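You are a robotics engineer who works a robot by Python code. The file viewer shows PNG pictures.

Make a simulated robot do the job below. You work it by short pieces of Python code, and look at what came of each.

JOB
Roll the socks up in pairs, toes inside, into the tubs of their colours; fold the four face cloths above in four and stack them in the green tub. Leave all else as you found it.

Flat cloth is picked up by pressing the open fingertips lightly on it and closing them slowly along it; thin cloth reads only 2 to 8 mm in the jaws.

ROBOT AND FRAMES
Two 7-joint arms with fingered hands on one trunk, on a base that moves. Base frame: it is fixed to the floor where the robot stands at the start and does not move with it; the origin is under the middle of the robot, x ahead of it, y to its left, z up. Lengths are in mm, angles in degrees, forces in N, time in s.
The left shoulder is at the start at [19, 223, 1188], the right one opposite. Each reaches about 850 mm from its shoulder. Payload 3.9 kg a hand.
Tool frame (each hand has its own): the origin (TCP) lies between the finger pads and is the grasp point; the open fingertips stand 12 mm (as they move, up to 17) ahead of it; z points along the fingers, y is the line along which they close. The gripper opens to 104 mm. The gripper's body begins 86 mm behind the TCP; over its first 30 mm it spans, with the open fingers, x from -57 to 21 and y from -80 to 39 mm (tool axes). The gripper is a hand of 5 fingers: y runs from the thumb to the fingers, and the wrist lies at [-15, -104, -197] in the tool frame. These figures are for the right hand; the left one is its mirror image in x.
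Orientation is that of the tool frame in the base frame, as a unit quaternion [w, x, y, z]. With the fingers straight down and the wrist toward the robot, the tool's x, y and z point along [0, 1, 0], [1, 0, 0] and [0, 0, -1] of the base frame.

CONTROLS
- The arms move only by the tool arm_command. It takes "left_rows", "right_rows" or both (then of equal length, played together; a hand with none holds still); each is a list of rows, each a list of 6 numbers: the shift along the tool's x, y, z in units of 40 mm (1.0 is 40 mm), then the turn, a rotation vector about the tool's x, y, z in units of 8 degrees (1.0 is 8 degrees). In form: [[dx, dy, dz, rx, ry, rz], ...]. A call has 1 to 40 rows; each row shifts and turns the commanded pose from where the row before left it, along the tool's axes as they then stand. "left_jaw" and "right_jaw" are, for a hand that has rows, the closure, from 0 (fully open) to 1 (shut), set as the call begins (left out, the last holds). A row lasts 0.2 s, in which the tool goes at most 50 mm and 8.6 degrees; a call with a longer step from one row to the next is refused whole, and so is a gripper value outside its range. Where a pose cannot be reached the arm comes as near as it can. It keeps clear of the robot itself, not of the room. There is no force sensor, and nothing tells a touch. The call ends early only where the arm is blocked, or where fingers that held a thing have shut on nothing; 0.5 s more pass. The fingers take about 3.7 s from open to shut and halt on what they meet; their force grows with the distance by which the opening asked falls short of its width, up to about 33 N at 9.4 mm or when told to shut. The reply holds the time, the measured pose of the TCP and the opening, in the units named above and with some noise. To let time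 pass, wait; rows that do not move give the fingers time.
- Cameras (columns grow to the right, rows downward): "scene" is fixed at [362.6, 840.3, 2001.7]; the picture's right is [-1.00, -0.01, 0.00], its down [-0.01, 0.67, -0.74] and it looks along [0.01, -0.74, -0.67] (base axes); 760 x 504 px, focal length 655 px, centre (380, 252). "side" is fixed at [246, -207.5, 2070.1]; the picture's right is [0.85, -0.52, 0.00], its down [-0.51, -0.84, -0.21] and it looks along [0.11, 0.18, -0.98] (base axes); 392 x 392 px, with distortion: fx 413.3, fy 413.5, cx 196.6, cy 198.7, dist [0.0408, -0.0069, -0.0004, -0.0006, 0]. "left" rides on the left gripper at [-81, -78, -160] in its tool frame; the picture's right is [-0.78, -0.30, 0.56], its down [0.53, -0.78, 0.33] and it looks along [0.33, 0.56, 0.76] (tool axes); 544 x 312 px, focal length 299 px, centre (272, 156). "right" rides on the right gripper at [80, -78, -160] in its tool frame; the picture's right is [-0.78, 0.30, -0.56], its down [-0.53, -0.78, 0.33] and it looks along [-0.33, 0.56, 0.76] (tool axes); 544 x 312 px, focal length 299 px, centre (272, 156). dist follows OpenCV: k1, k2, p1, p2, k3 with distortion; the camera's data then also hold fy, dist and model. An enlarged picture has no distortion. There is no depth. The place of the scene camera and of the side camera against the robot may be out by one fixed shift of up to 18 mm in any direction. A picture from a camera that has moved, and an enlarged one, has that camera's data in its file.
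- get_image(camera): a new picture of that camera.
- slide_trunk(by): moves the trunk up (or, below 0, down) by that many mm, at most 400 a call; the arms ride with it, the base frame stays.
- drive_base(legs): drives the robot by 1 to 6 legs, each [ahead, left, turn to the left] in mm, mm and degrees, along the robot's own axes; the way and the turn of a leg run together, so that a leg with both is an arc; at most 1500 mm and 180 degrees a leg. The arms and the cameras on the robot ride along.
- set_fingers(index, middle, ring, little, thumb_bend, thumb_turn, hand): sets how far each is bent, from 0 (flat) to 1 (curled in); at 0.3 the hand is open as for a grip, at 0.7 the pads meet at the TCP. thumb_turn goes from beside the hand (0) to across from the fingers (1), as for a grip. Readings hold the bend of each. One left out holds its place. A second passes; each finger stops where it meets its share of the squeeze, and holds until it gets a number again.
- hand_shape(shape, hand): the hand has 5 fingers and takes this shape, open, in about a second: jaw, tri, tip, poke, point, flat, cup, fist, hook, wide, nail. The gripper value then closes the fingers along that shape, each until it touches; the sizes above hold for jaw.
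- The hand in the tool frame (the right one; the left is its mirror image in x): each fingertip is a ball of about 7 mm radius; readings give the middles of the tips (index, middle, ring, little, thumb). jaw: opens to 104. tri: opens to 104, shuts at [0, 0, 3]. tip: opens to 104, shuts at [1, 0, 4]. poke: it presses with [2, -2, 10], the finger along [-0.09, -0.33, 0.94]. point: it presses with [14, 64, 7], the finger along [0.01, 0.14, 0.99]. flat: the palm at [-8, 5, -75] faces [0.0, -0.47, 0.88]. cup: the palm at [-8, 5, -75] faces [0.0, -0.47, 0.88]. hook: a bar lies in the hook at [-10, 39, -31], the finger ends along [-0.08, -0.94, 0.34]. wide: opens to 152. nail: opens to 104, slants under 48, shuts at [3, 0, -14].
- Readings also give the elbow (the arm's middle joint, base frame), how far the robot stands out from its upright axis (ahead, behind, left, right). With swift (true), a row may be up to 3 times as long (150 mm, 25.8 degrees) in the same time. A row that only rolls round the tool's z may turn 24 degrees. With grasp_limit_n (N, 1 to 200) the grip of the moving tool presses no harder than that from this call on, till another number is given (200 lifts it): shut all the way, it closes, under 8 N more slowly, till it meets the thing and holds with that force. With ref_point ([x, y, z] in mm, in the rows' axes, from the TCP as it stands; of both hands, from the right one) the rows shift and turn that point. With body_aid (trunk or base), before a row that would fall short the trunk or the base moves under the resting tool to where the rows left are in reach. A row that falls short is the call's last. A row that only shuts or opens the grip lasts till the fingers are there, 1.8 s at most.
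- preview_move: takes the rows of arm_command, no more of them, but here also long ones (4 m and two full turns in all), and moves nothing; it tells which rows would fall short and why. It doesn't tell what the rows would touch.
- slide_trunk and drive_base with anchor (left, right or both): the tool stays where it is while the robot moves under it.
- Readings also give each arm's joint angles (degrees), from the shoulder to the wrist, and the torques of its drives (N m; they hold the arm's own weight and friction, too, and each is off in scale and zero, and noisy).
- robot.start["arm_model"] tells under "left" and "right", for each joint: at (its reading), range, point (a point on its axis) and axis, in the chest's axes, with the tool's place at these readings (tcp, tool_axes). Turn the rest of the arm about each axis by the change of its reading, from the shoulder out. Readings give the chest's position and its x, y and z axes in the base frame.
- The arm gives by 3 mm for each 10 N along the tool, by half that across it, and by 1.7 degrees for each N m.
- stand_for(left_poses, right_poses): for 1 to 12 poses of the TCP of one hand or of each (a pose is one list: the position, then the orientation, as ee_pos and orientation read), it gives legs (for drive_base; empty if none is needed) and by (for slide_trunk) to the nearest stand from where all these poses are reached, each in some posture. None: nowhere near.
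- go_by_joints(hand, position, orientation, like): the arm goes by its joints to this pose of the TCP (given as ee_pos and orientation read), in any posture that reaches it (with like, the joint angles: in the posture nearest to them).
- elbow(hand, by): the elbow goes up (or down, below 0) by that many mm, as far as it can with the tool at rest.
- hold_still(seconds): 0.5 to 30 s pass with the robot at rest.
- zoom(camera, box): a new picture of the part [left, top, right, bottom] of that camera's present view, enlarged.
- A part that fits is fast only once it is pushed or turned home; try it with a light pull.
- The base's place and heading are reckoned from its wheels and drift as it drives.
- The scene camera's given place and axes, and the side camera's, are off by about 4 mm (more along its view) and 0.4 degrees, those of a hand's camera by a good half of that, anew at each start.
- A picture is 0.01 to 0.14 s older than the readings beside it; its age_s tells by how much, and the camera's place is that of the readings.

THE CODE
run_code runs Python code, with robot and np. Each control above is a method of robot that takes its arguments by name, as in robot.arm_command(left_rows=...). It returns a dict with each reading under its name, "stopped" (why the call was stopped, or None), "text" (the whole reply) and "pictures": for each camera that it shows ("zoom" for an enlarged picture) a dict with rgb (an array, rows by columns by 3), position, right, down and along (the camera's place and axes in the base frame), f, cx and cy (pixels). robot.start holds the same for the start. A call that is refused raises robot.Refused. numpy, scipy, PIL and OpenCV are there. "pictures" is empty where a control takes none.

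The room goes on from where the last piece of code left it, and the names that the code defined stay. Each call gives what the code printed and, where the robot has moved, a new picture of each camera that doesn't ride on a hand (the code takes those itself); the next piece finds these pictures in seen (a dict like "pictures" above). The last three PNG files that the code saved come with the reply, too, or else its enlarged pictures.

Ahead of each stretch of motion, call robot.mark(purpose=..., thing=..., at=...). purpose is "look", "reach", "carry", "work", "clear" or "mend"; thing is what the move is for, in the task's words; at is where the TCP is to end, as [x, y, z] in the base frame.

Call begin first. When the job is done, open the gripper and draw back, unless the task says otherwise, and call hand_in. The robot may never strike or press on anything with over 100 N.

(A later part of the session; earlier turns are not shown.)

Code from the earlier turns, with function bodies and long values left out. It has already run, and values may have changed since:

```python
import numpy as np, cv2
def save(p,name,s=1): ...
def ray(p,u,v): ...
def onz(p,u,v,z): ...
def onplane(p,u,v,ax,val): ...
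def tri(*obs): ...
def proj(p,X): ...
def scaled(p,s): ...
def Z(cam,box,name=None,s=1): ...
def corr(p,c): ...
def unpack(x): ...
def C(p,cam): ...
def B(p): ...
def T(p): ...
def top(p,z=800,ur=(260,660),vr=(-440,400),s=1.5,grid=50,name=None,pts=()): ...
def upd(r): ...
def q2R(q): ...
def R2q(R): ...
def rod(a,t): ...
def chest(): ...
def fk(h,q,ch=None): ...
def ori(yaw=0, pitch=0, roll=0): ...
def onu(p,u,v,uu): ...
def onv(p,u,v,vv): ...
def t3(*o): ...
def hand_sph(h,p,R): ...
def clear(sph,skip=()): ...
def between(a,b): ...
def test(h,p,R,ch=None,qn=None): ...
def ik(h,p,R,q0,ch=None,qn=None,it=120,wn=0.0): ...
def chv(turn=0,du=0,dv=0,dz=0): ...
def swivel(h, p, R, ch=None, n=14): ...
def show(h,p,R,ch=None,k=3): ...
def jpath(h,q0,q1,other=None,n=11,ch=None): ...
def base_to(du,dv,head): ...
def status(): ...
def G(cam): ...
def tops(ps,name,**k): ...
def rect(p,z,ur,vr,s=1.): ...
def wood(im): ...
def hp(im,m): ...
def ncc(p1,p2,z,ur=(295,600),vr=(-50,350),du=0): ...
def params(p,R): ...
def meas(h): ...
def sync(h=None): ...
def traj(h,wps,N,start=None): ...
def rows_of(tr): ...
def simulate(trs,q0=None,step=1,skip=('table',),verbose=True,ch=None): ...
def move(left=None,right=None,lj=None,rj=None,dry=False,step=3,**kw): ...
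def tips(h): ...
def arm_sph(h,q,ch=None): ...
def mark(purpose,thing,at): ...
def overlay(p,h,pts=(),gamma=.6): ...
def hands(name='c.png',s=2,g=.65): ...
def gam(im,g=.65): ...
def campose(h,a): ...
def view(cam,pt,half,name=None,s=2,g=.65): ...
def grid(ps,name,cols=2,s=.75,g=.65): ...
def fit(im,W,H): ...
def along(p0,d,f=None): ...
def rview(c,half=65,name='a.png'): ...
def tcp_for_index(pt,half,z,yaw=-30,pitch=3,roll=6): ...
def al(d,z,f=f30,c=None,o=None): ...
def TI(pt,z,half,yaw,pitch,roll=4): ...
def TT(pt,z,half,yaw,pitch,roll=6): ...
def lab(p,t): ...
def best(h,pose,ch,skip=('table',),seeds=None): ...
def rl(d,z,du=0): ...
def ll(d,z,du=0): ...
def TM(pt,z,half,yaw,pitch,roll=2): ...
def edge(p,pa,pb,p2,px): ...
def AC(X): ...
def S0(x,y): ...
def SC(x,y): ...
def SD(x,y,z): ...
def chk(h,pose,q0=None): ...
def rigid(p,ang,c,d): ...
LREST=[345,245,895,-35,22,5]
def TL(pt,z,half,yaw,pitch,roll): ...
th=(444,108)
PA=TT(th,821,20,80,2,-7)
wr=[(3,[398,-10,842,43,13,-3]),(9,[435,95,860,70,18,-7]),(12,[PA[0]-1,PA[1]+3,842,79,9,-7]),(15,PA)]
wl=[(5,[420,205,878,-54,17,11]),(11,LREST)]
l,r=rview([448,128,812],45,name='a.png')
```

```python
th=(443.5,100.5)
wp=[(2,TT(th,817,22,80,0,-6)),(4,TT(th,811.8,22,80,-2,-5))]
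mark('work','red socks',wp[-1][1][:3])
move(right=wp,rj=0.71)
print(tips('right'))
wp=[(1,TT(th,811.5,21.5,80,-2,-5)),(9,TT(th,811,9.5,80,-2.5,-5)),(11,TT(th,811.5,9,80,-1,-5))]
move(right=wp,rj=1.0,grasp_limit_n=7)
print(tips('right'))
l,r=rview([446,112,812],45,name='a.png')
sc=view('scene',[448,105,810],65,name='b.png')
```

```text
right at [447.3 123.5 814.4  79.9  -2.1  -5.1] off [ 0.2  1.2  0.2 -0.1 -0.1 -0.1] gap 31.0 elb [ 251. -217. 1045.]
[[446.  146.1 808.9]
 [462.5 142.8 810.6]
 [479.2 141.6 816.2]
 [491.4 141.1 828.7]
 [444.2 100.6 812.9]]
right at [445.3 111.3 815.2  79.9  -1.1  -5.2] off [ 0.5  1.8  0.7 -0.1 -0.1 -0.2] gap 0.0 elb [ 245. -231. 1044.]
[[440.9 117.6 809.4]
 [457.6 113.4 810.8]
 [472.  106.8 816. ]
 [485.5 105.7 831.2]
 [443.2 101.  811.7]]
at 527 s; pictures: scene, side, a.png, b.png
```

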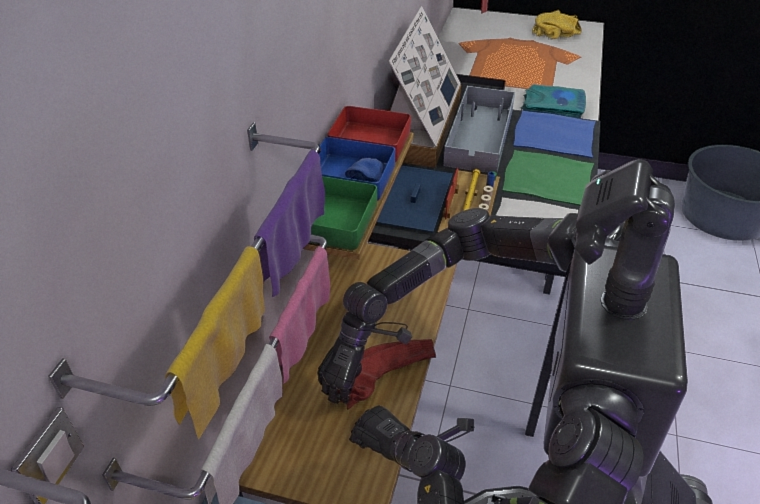

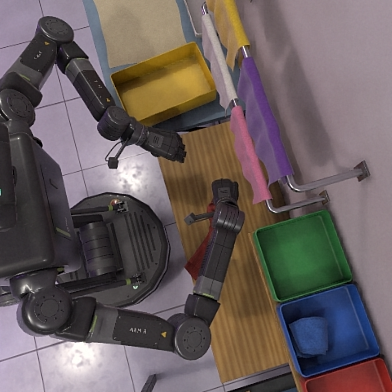

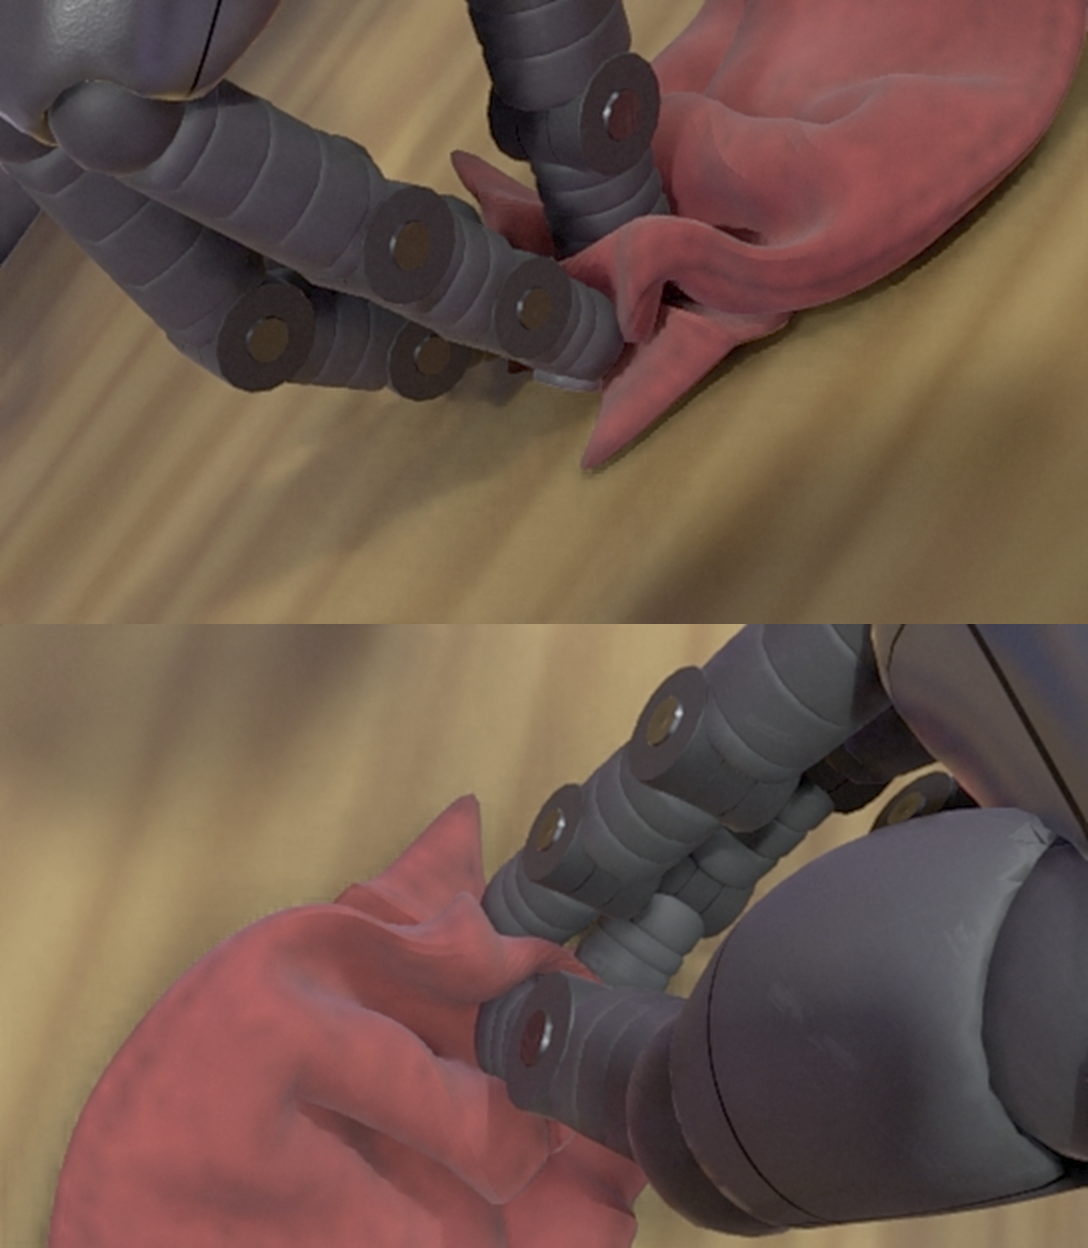

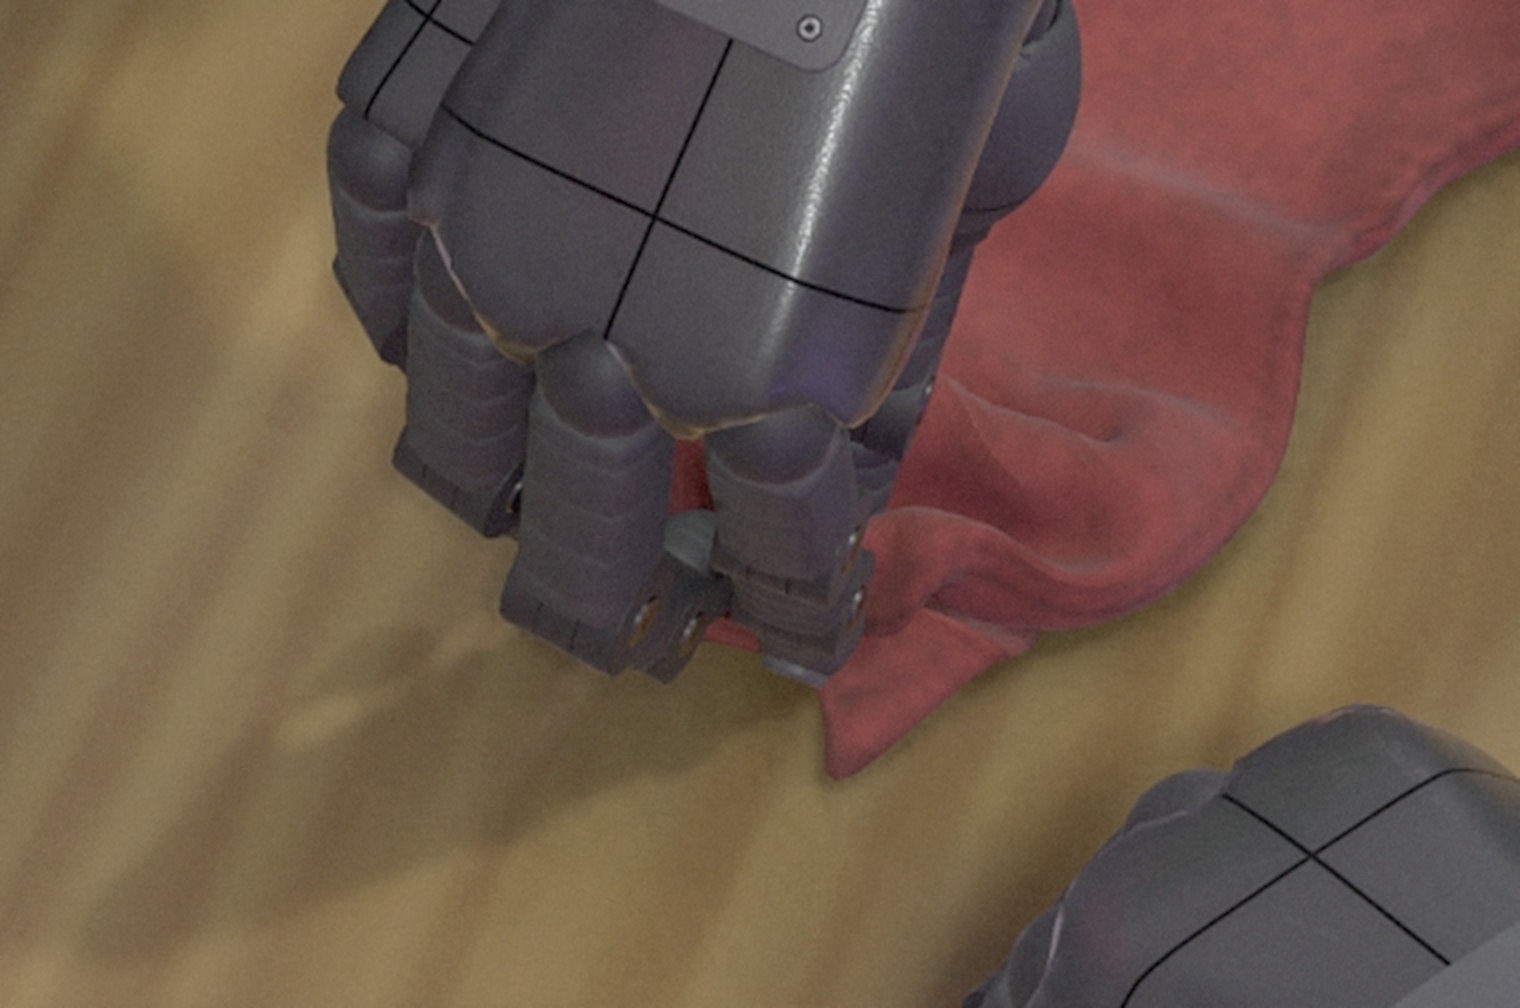

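```python
wp=[(4,TT((443,103),830,9,80,14,-6))]
mark('work','red socks',wp[-1][1][:3])
move(right=wp)
print(tips('right'))
l,r=rview([446,105,815],50,name='a.png')
sc=view('scene',[448,95,810],70,name='b.png')
```

```text
right at [444.6 111.6 834.3  80.   14.2  -6.2] off [ 0.6  0.7 -1.   0.   0.2 -0.2] gap 0.0 elb [ 211. -261. 1025.]
[[440.5 119.3 830. ]
 [457.1 114.6 831.3]
 [471.2 106.9 835.6]
 [483.8 101.8 850.8]
 [442.8 102.6 828.1]]
at 528 s; pictures: scene, side, a.png, b.png
```

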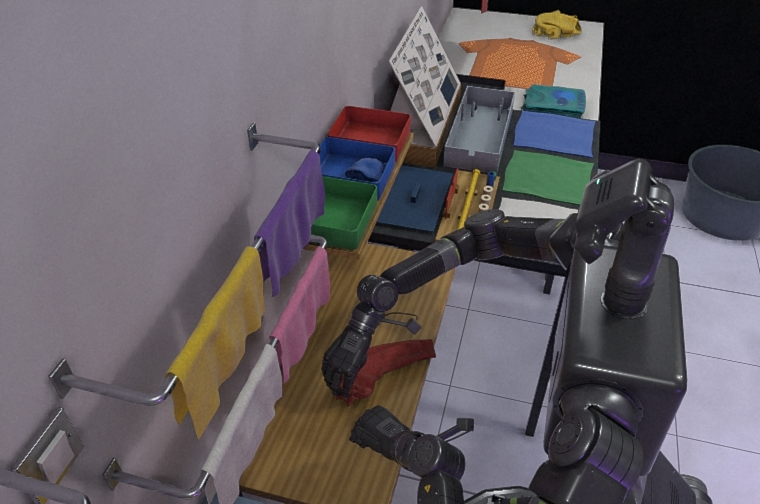

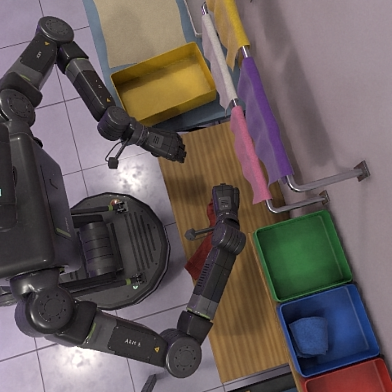

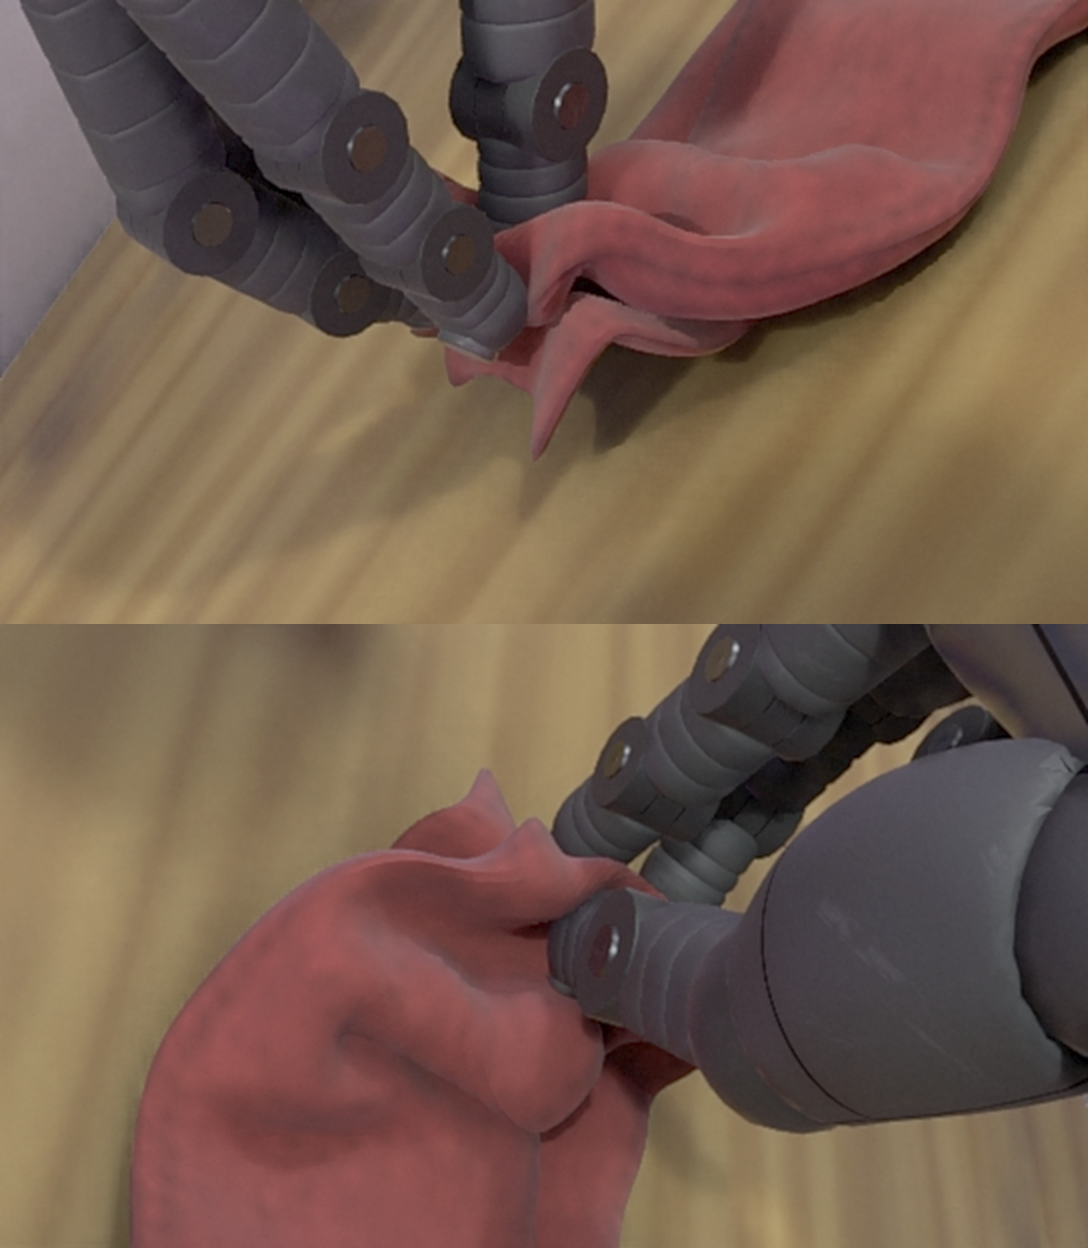

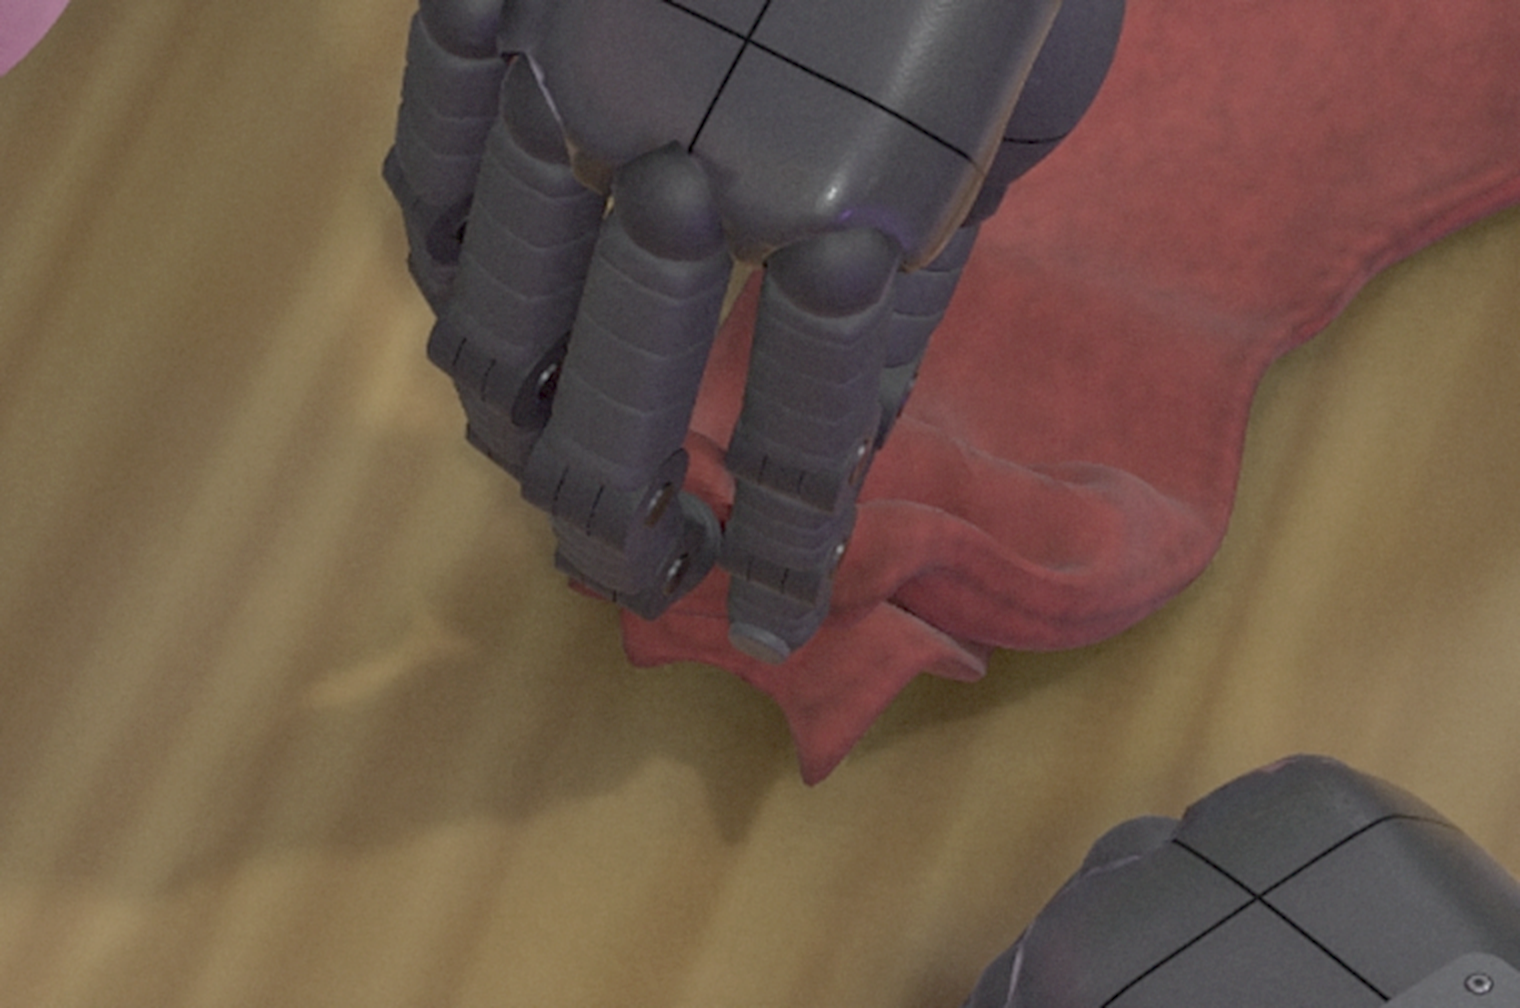

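```python
wp=[(5,TT((441,92),848,9,79,26,-7))]
move(right=wp,dry=True,step=5)
mark('work','red socks',wp[-1][1][:3])
move(right=wp)
print(tips('right'))
l,r=rview([444,100,825],50,name='a.png')
sc=view('scene',[445,90,815],70,name='b.png')
```

```text
max step 6.9 3.6
 0 r [ 55  35 -70  92  87 -41 -42] e0 [(36, 'shelf', 'wrist'), (46, 'lowcloth', 'flange')] | (98, 'fm', 'kn')
 5 r [ 47  40 -63  94 101 -35 -58] e0 [(56, 'shelf', 'wrist'), (60, 'lowcloth', 'heel')] | (101, 'fm', 'fm')
every row is in reach
right fingertips at the last pose, as now bent (base frame): [[451.0, -12.0, 851.0], [465.0, -21.0, 852.0], [477.0, -33.0, 856.0], [486.0, -44.0, 870.0], [450.0, -28.0, 845.0]]
right at [441.8  99.1 854.   79.1  25.9  -7.3] off [-0.1  0.4 -0.8  0.1 -0.1 -0.3] gap 0.0 elb [ 180. -286. 1011.]
[[438.1 107.6 851.1]
 [454.5 102.3 852.4]
 [468.2  93.5 855.8]
 [479.8  85.2 870.3]
 [440.2  91.5 846.1]]
at 529 s; pictures: scene, side, a.png, b.png
```

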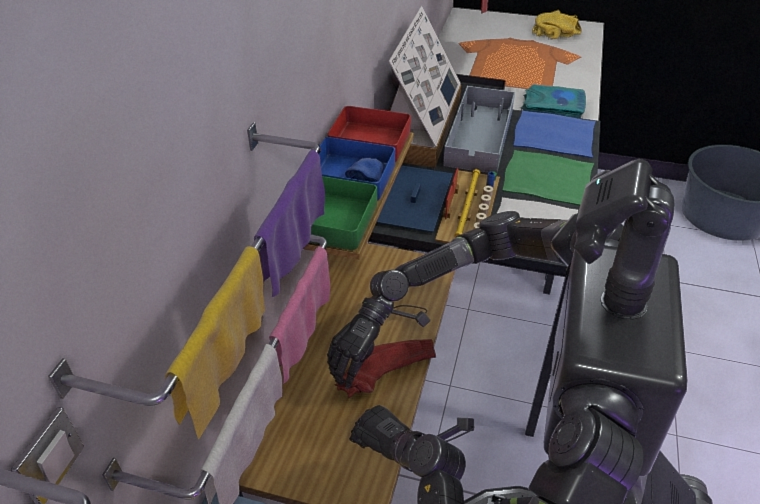

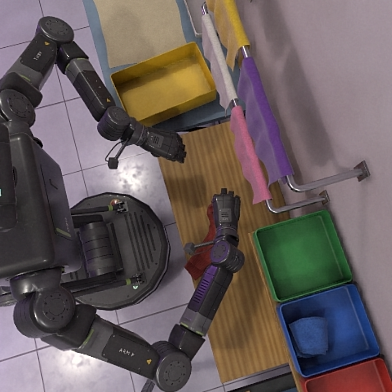

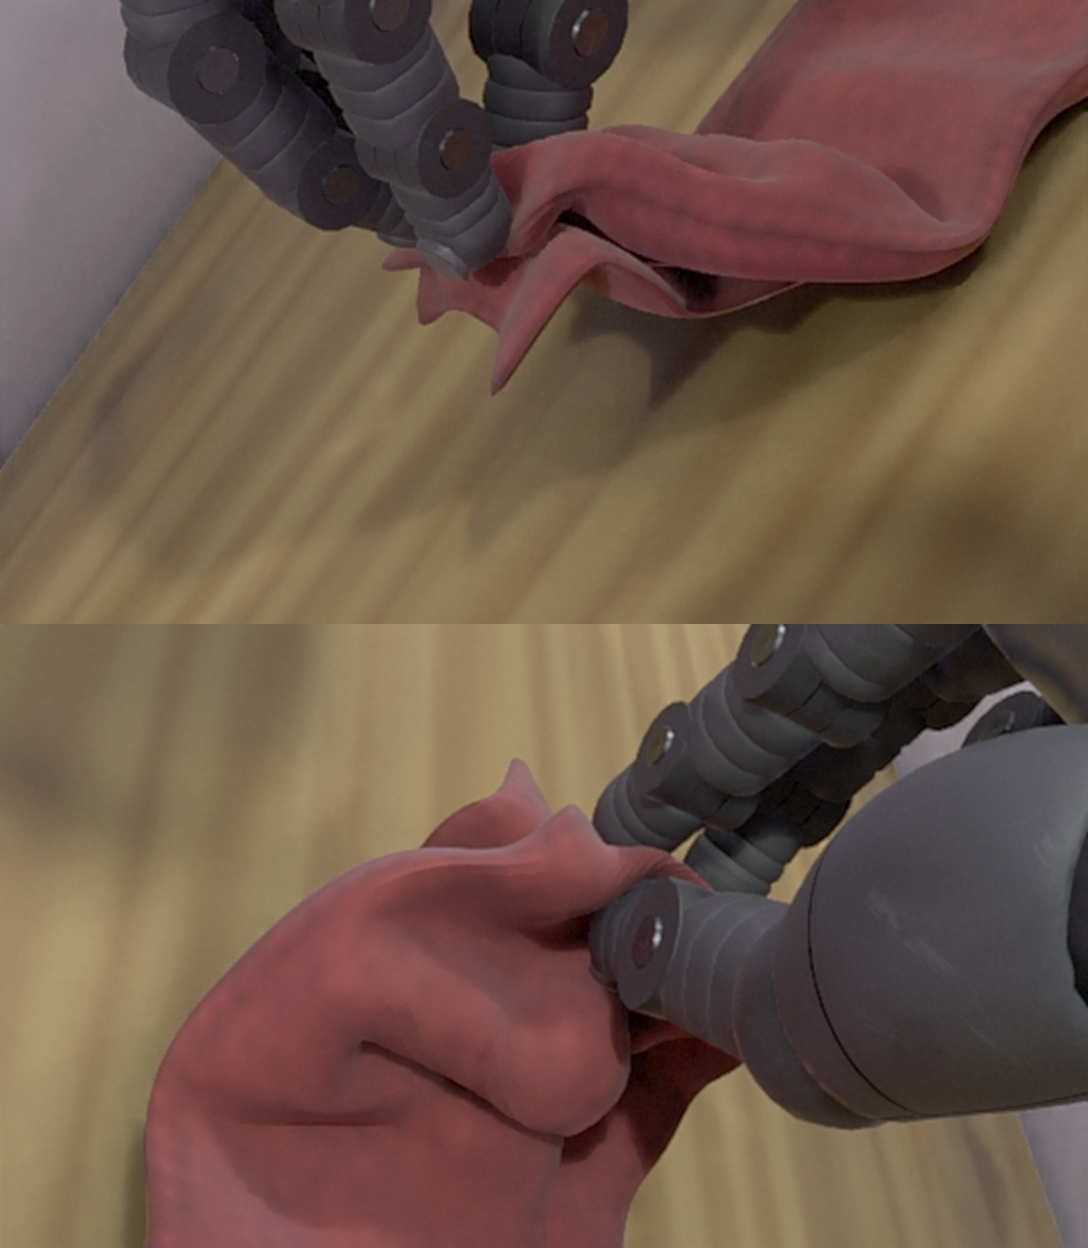

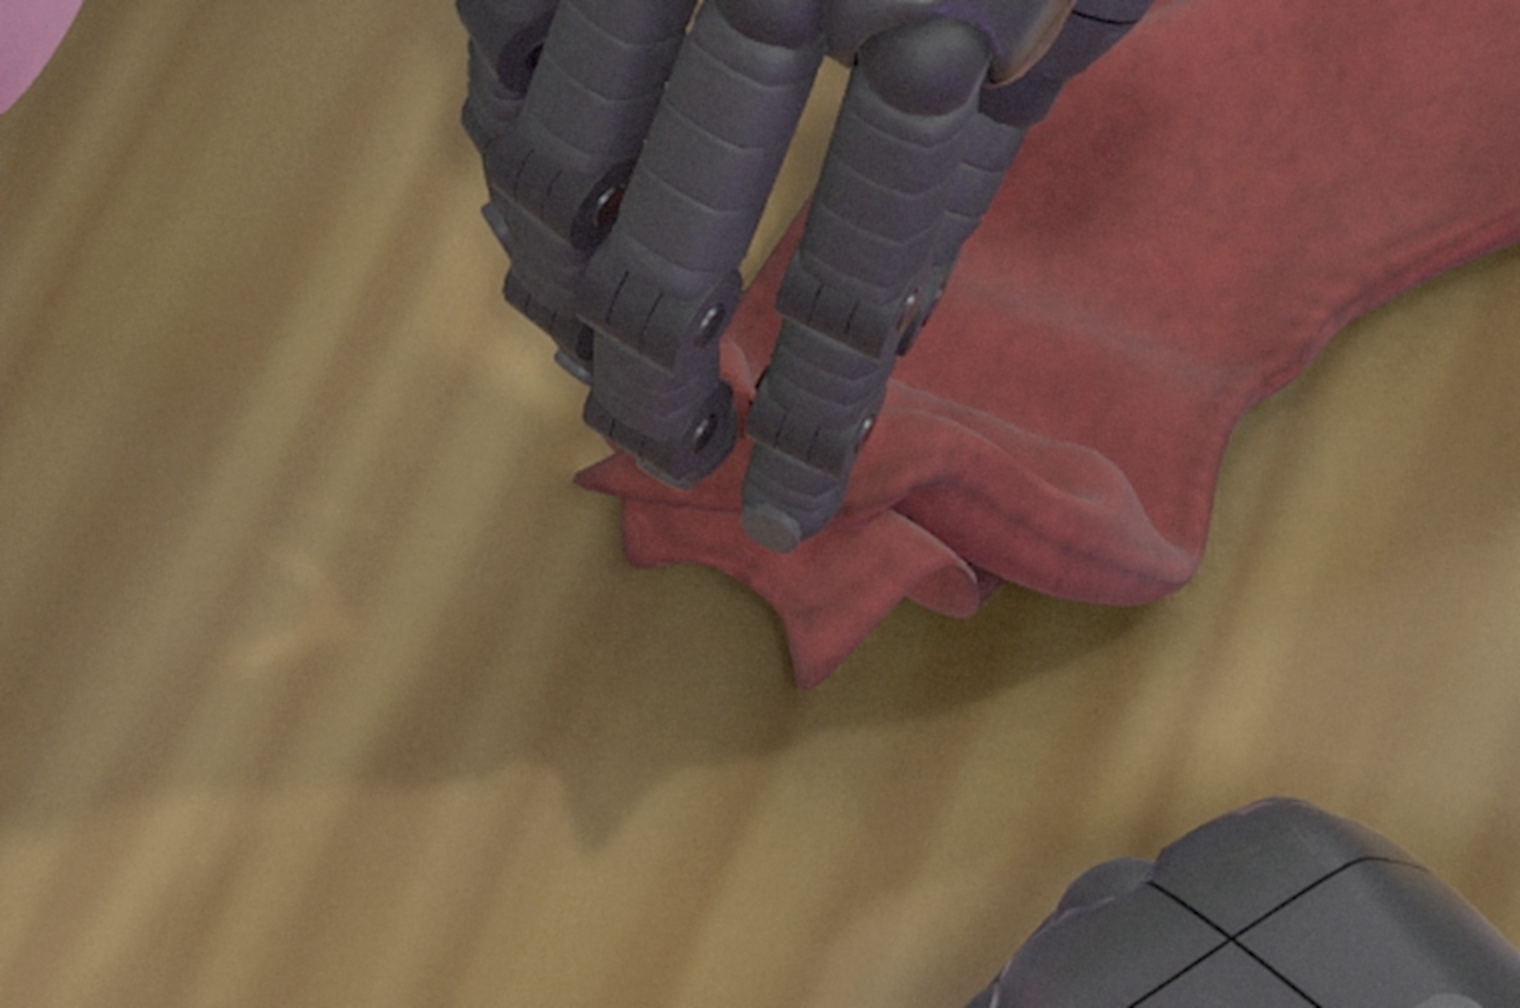

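```python
wp=[(4,TT((435,62),848,9,76,33,-7)),(7,TT((430,43),838,9,74,39,-7)),(10,TT((429,40),825,9,74,42,-7))]
move(right=wp,dry=True,step=5)
mark('work','red socks',wp[-1][1][:3])
move(right=wp)
print(tips('right'))
l,r=rview([434,62,820],50,name='a.png')
sc=view('scene',[434,55,815],65,name='b.png')
```

```text
max step 10.4 2.5
 0 r [ 47  40 -63  94 101 -35 -58] e0 [(56, 'shelf', 'wrist'), (60, 'lowcloth', 'heel')] | (101, 'fm', 'fm')
 5 r [ 35  45 -52  95 116 -33 -76] e0 [(79, 'lowcloth', 'kn'), (95, 'shelf', 'wrist')] | (134, 'fm', 'fm')
10 r [ 24  41 -42  90 127 -38 -92] e0 [(105, 'lowcloth', 'kn'), (140, 'shelf', 'wrist')] | (157, 'fm', 'fm')
every row is in reach
right fingertips at the last pose, as now bent (base frame): [[426.0, -61.0, 832.0], [440.0, -71.0, 832.0], [449.0, -85.0, 834.0], [456.0, -100.0, 846.0], [425.0, -75.0, 822.0]]
right at [430.6  45.7 832.1  73.8  42.   -6.8] off [ 0.7  1.2 -1.3 -0.2 -0.   0.2] gap 0.0 elb [ 100. -294.  958.]
[[427.7  55.  831.5]
 [443.6  48.1 832. ]
 [456.3  37.4 833.5]
 [466.1  24.5 845.7]
 [429.2  41.5 822.5]]
at 532 s; pictures: scene, side, a.png, b.png
```

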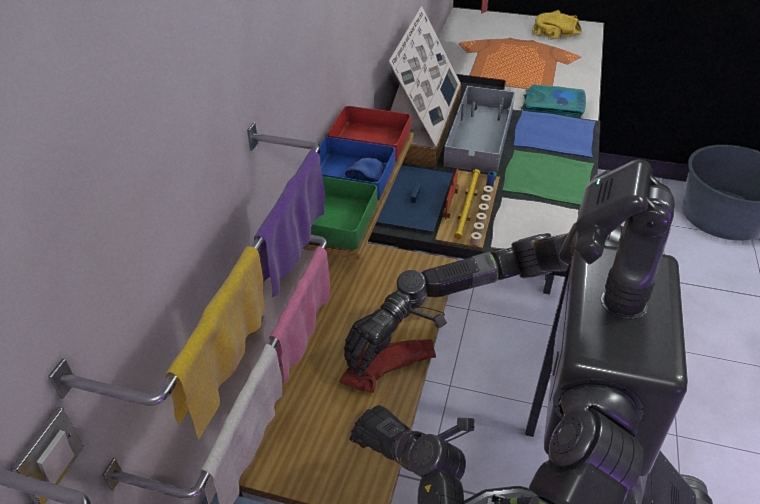

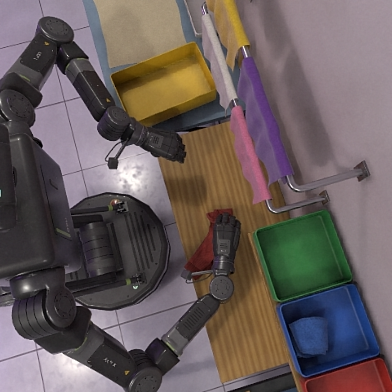

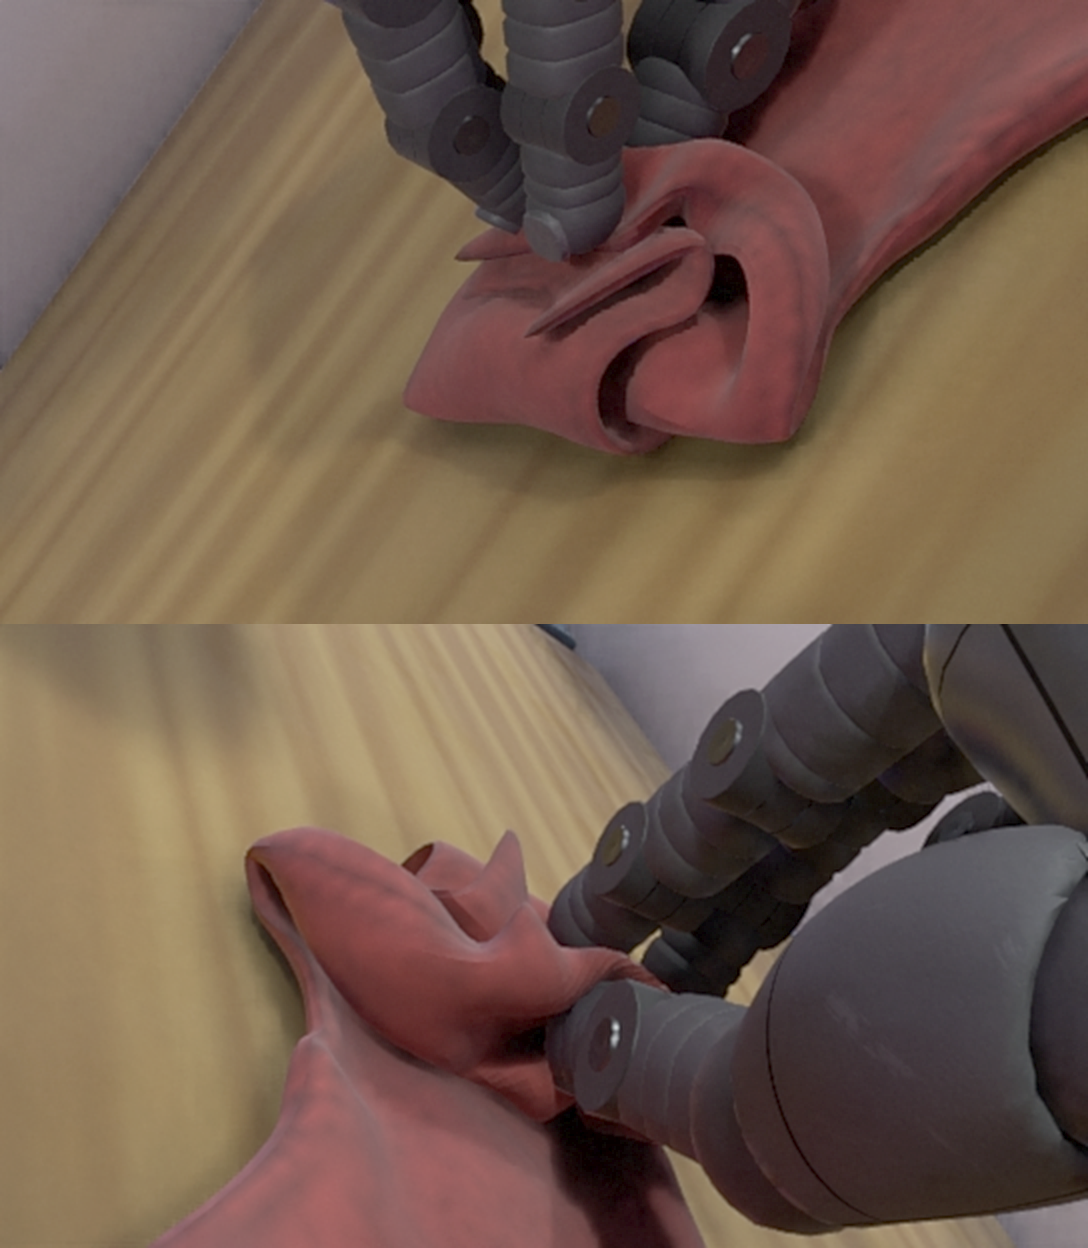

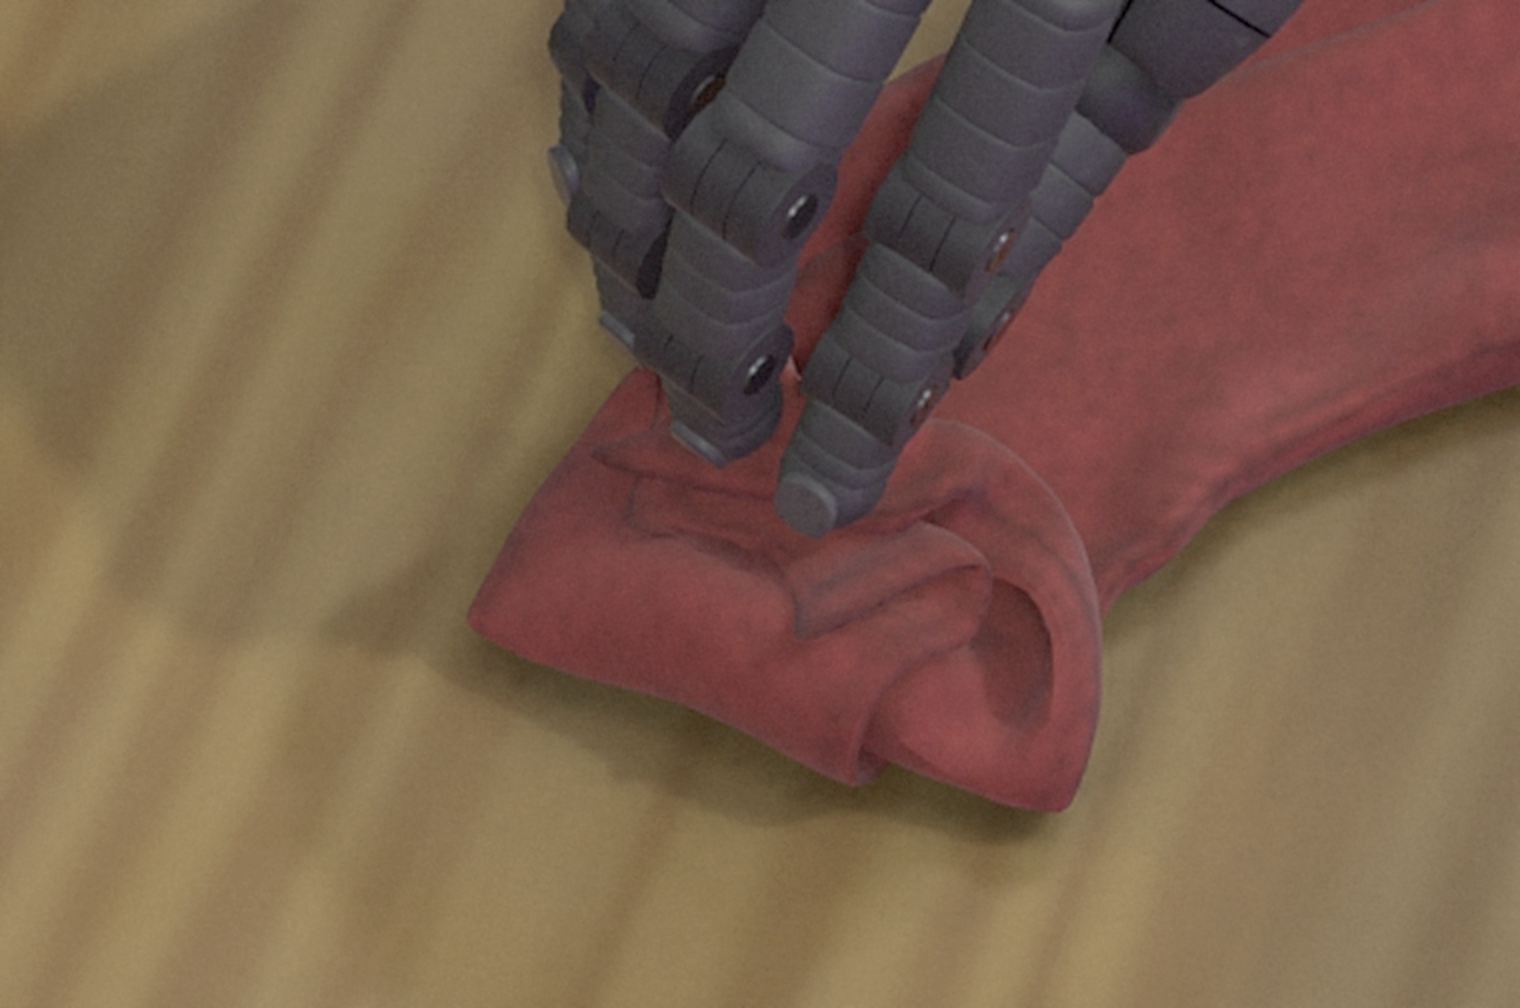

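```python
th=(427.5,35)
wp=[(2,TT(th,824,9,74,42,-7)),(8,TT((427,34),821,26,74,28,-7))]
move(right=wp,dry=True,step=4)
mark('work','red socks',wp[-1][1][:3])
move(right=[wp[0]])
move(right=[(6,wp[1][1])],rj=0.63,grasp_limit_n=200)
print(tips('right'))
l,r=rview([434,60,820],45,name='a.png')
sc=view('scene',[434,55,815],60,name='b.png')
```

```text
max step 3.9 3.4
 0 r [ 25  41 -42  90 127 -38 -92] e0 [(105, 'lowcloth', 'kn'), (140, 'shelf', 'wrist')] | (157, 'fm', 'fm')
 4 r [ 28  44 -46  92 123 -35 -87] e0 [(103, 'lowcloth', 'kn'), (128, 'shelf', 'wrist')] | (155, 'fm', 'fm')
 8 r [ 41  47 -61  97 107 -30 -64] e0 [(90, 'lowcloth', 'palm'), (91, 'shelf', 'wrist')] | (140, 'fm', 'fm')
every row is in reach
right fingertips at the last pose, as now bent (base frame): [[431.0, -52.0, 832.0], [445.0, -62.0, 834.0], [455.0, -75.0, 837.0], [463.0, -88.0, 851.0], [429.0, -67.0, 827.0]]
right at [428.7  40.5 832.   73.8  42.   -6.8] off [ 0.3  1.  -0.4 -0.2 -0.   0.2] gap 0.0 elb [  97. -296.  959.]
right at [433.2  55.9 835.2  74.   28.1  -7.2] off [ 0.7  1.2 -0.8 -0.   0.1 -0.2] gap 38.4 elb [ 142. -312. 1005.]
[[434.5  81.2 843.5]
 [451.4  76.  845.9]
 [465.9  69.6 851.1]
 [477.3  61.8 864.4]
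 [426.7  32.8 819.4]]
at 535 s; pictures: scene, side, a.png, b.png
```

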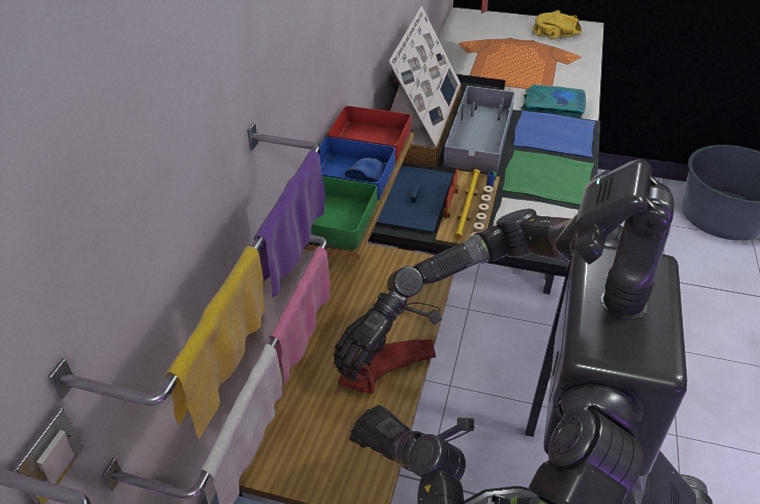

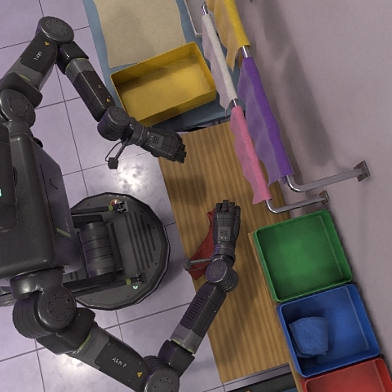

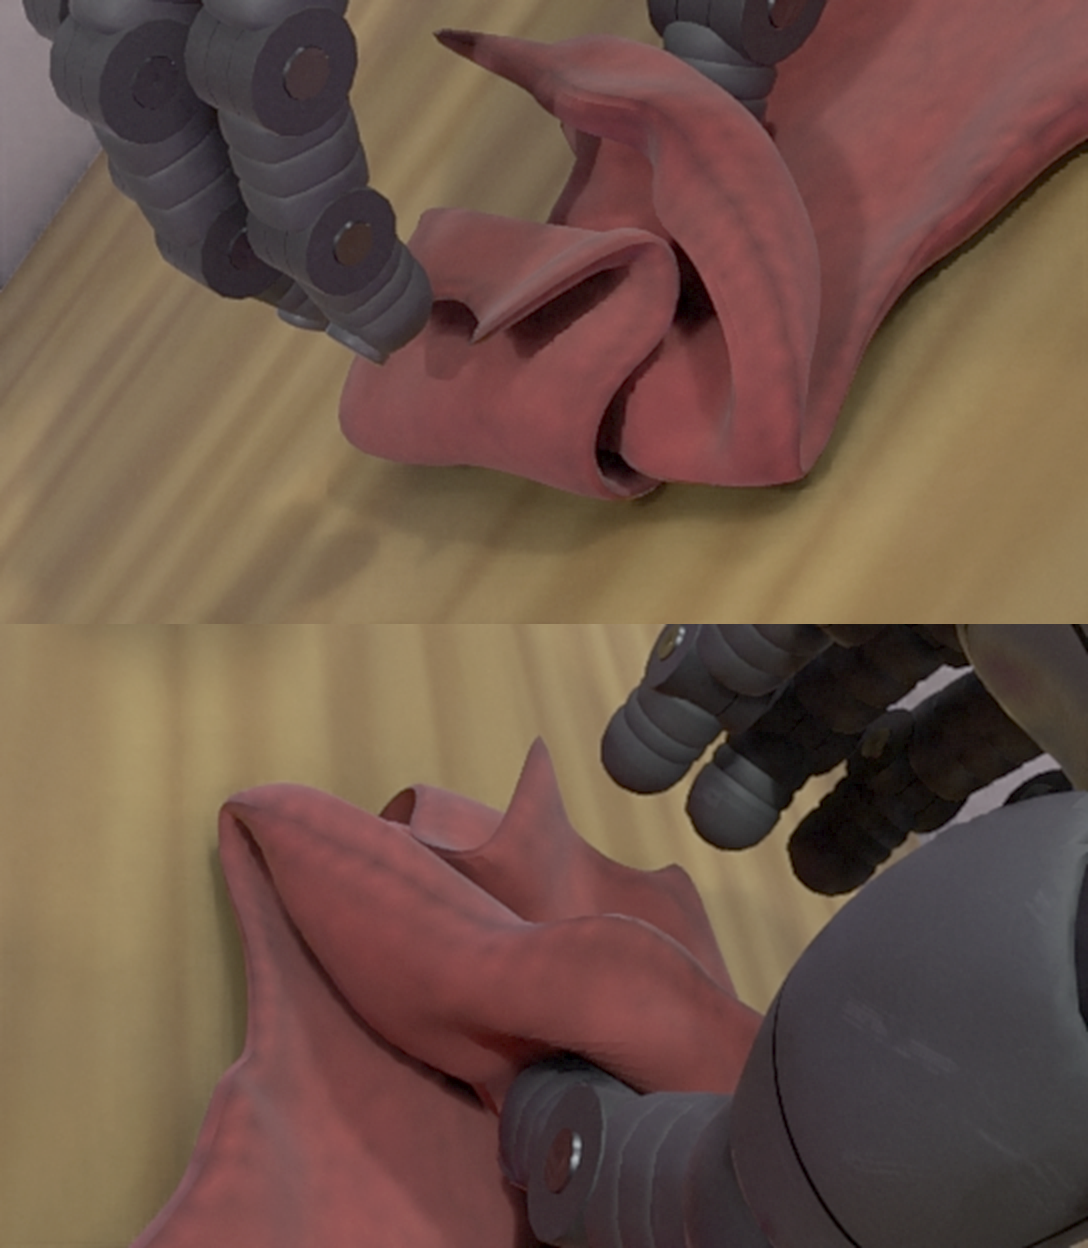

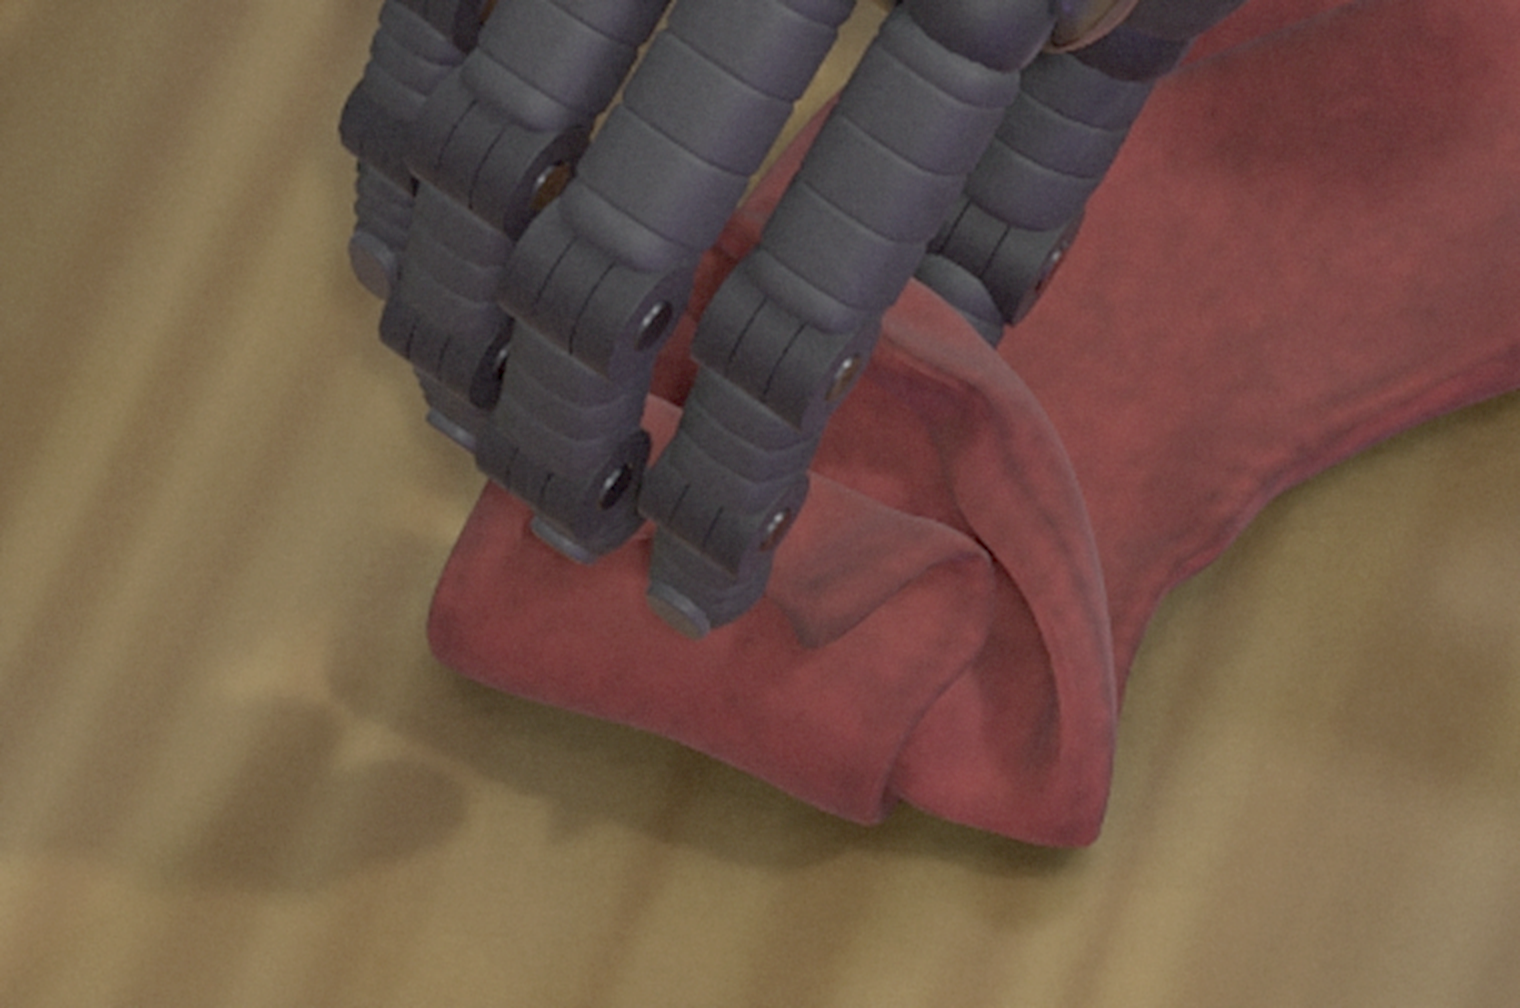

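```python
print('A inner tip',t3((l,473,341),(r,539,737-624)),t3((l,473,341),(sc,808,645)))
print('A outer tip',t3((r,674,866-624),(sc,527,530)))
print('A crease inner',t3((l,660,235),(sc,985,553)))
print('A fold inner',t3((l,600,440),(r,415,790-624)),t3((l,620,497),(sc,875,822)))
print('A fold outer',t3((l,342,425),(sc,430,640)))
print('B kink',t3((l,803,478),(r,222,805-624)))
print('B tip',T(onv(l,434,35,45)) if False else '')
```

```text
A inner tip (array([422.,  80., 837.]), [0.3, 0.3]) (array([419.,  85., 838.]), [3.1, 3.1])
A outer tip (array([458.,  76., 829.]), [0.1, 0.1])
A crease inner (array([403.,  65., 834.]), [2.8, 2.8])
A fold inner (array([413.,  81., 817.]), [0.8, 0.8]) (array([411.,  87., 809.]), [2.8, 2.8])
A fold outer (array([468.,  79., 814.]), [3.5, 3.5])
B kink (array([390.,  77., 805.]), [0.4, 0.4])
B tip
at 535 s; pictures: none, as the robot has not moved
```

```python
th=(424,33)
wp=[(4,TT(th,821,34.5,76,20,-5)),(7,TT(th,820.5,34.5,76,5.5,-4))]
move(right=wp,dry=True,step=3)
mark('work','red socks',wp[-1][1][:3])
move(right=wp,rj=0.47)
print(tips('right'))
l,r=rview([434,65,820],45,name='a.png')
```

```text
max step 4.3 6.4
 0 r [ 40  46 -60  97 106 -30 -64] e0 [(90, 'lowcloth', 'palm'), (91, 'shelf', 'wrist')] | (140, 'fm', 'fm')
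 3 r [ 46  45 -64  96 100 -34 -56] e0 [(71, 'shelf', 'wrist'), (79, 'bracket', 'wrist')] | (131, 'fm', 'fm')
 6 r [ 57  41 -73  96  84 -43 -35] e0 [(36, 'shelf', 'wrist'), (47, 'bracket', 'wrist')] | (128, 'fm', 'fm')
 7 r [ 58  40 -75  96  82 -45 -32] e0 [(30, 'shelf', 'wrist'), (44, 'bracket', 'wrist')] | (126, 'fm', 'kn')
every row is in reach
right fingertips at the last pose, as now bent (base frame): [[442.0, -24.0, 824.0], [457.0, -32.0, 825.0], [472.0, -40.0, 831.0], [485.0, -46.0, 844.0], [421.0, -74.0, 820.0]]
right at [432.6  67.7 825.5  76.1   5.4  -4. ] off [ 0.5  1.7 -1.5  0.1 -0.1 -0. ] gap 54.0 elb [ 210. -283. 1047.]
[[435.4 102.4 824.5]
 [451.1  98.4 825.1]
 [468.3  94.1 830.8]
 [481.6  92.  843.9]
 [424.8  34.  818.9]]
at 537 s; pictures: scene, side, a.png
```

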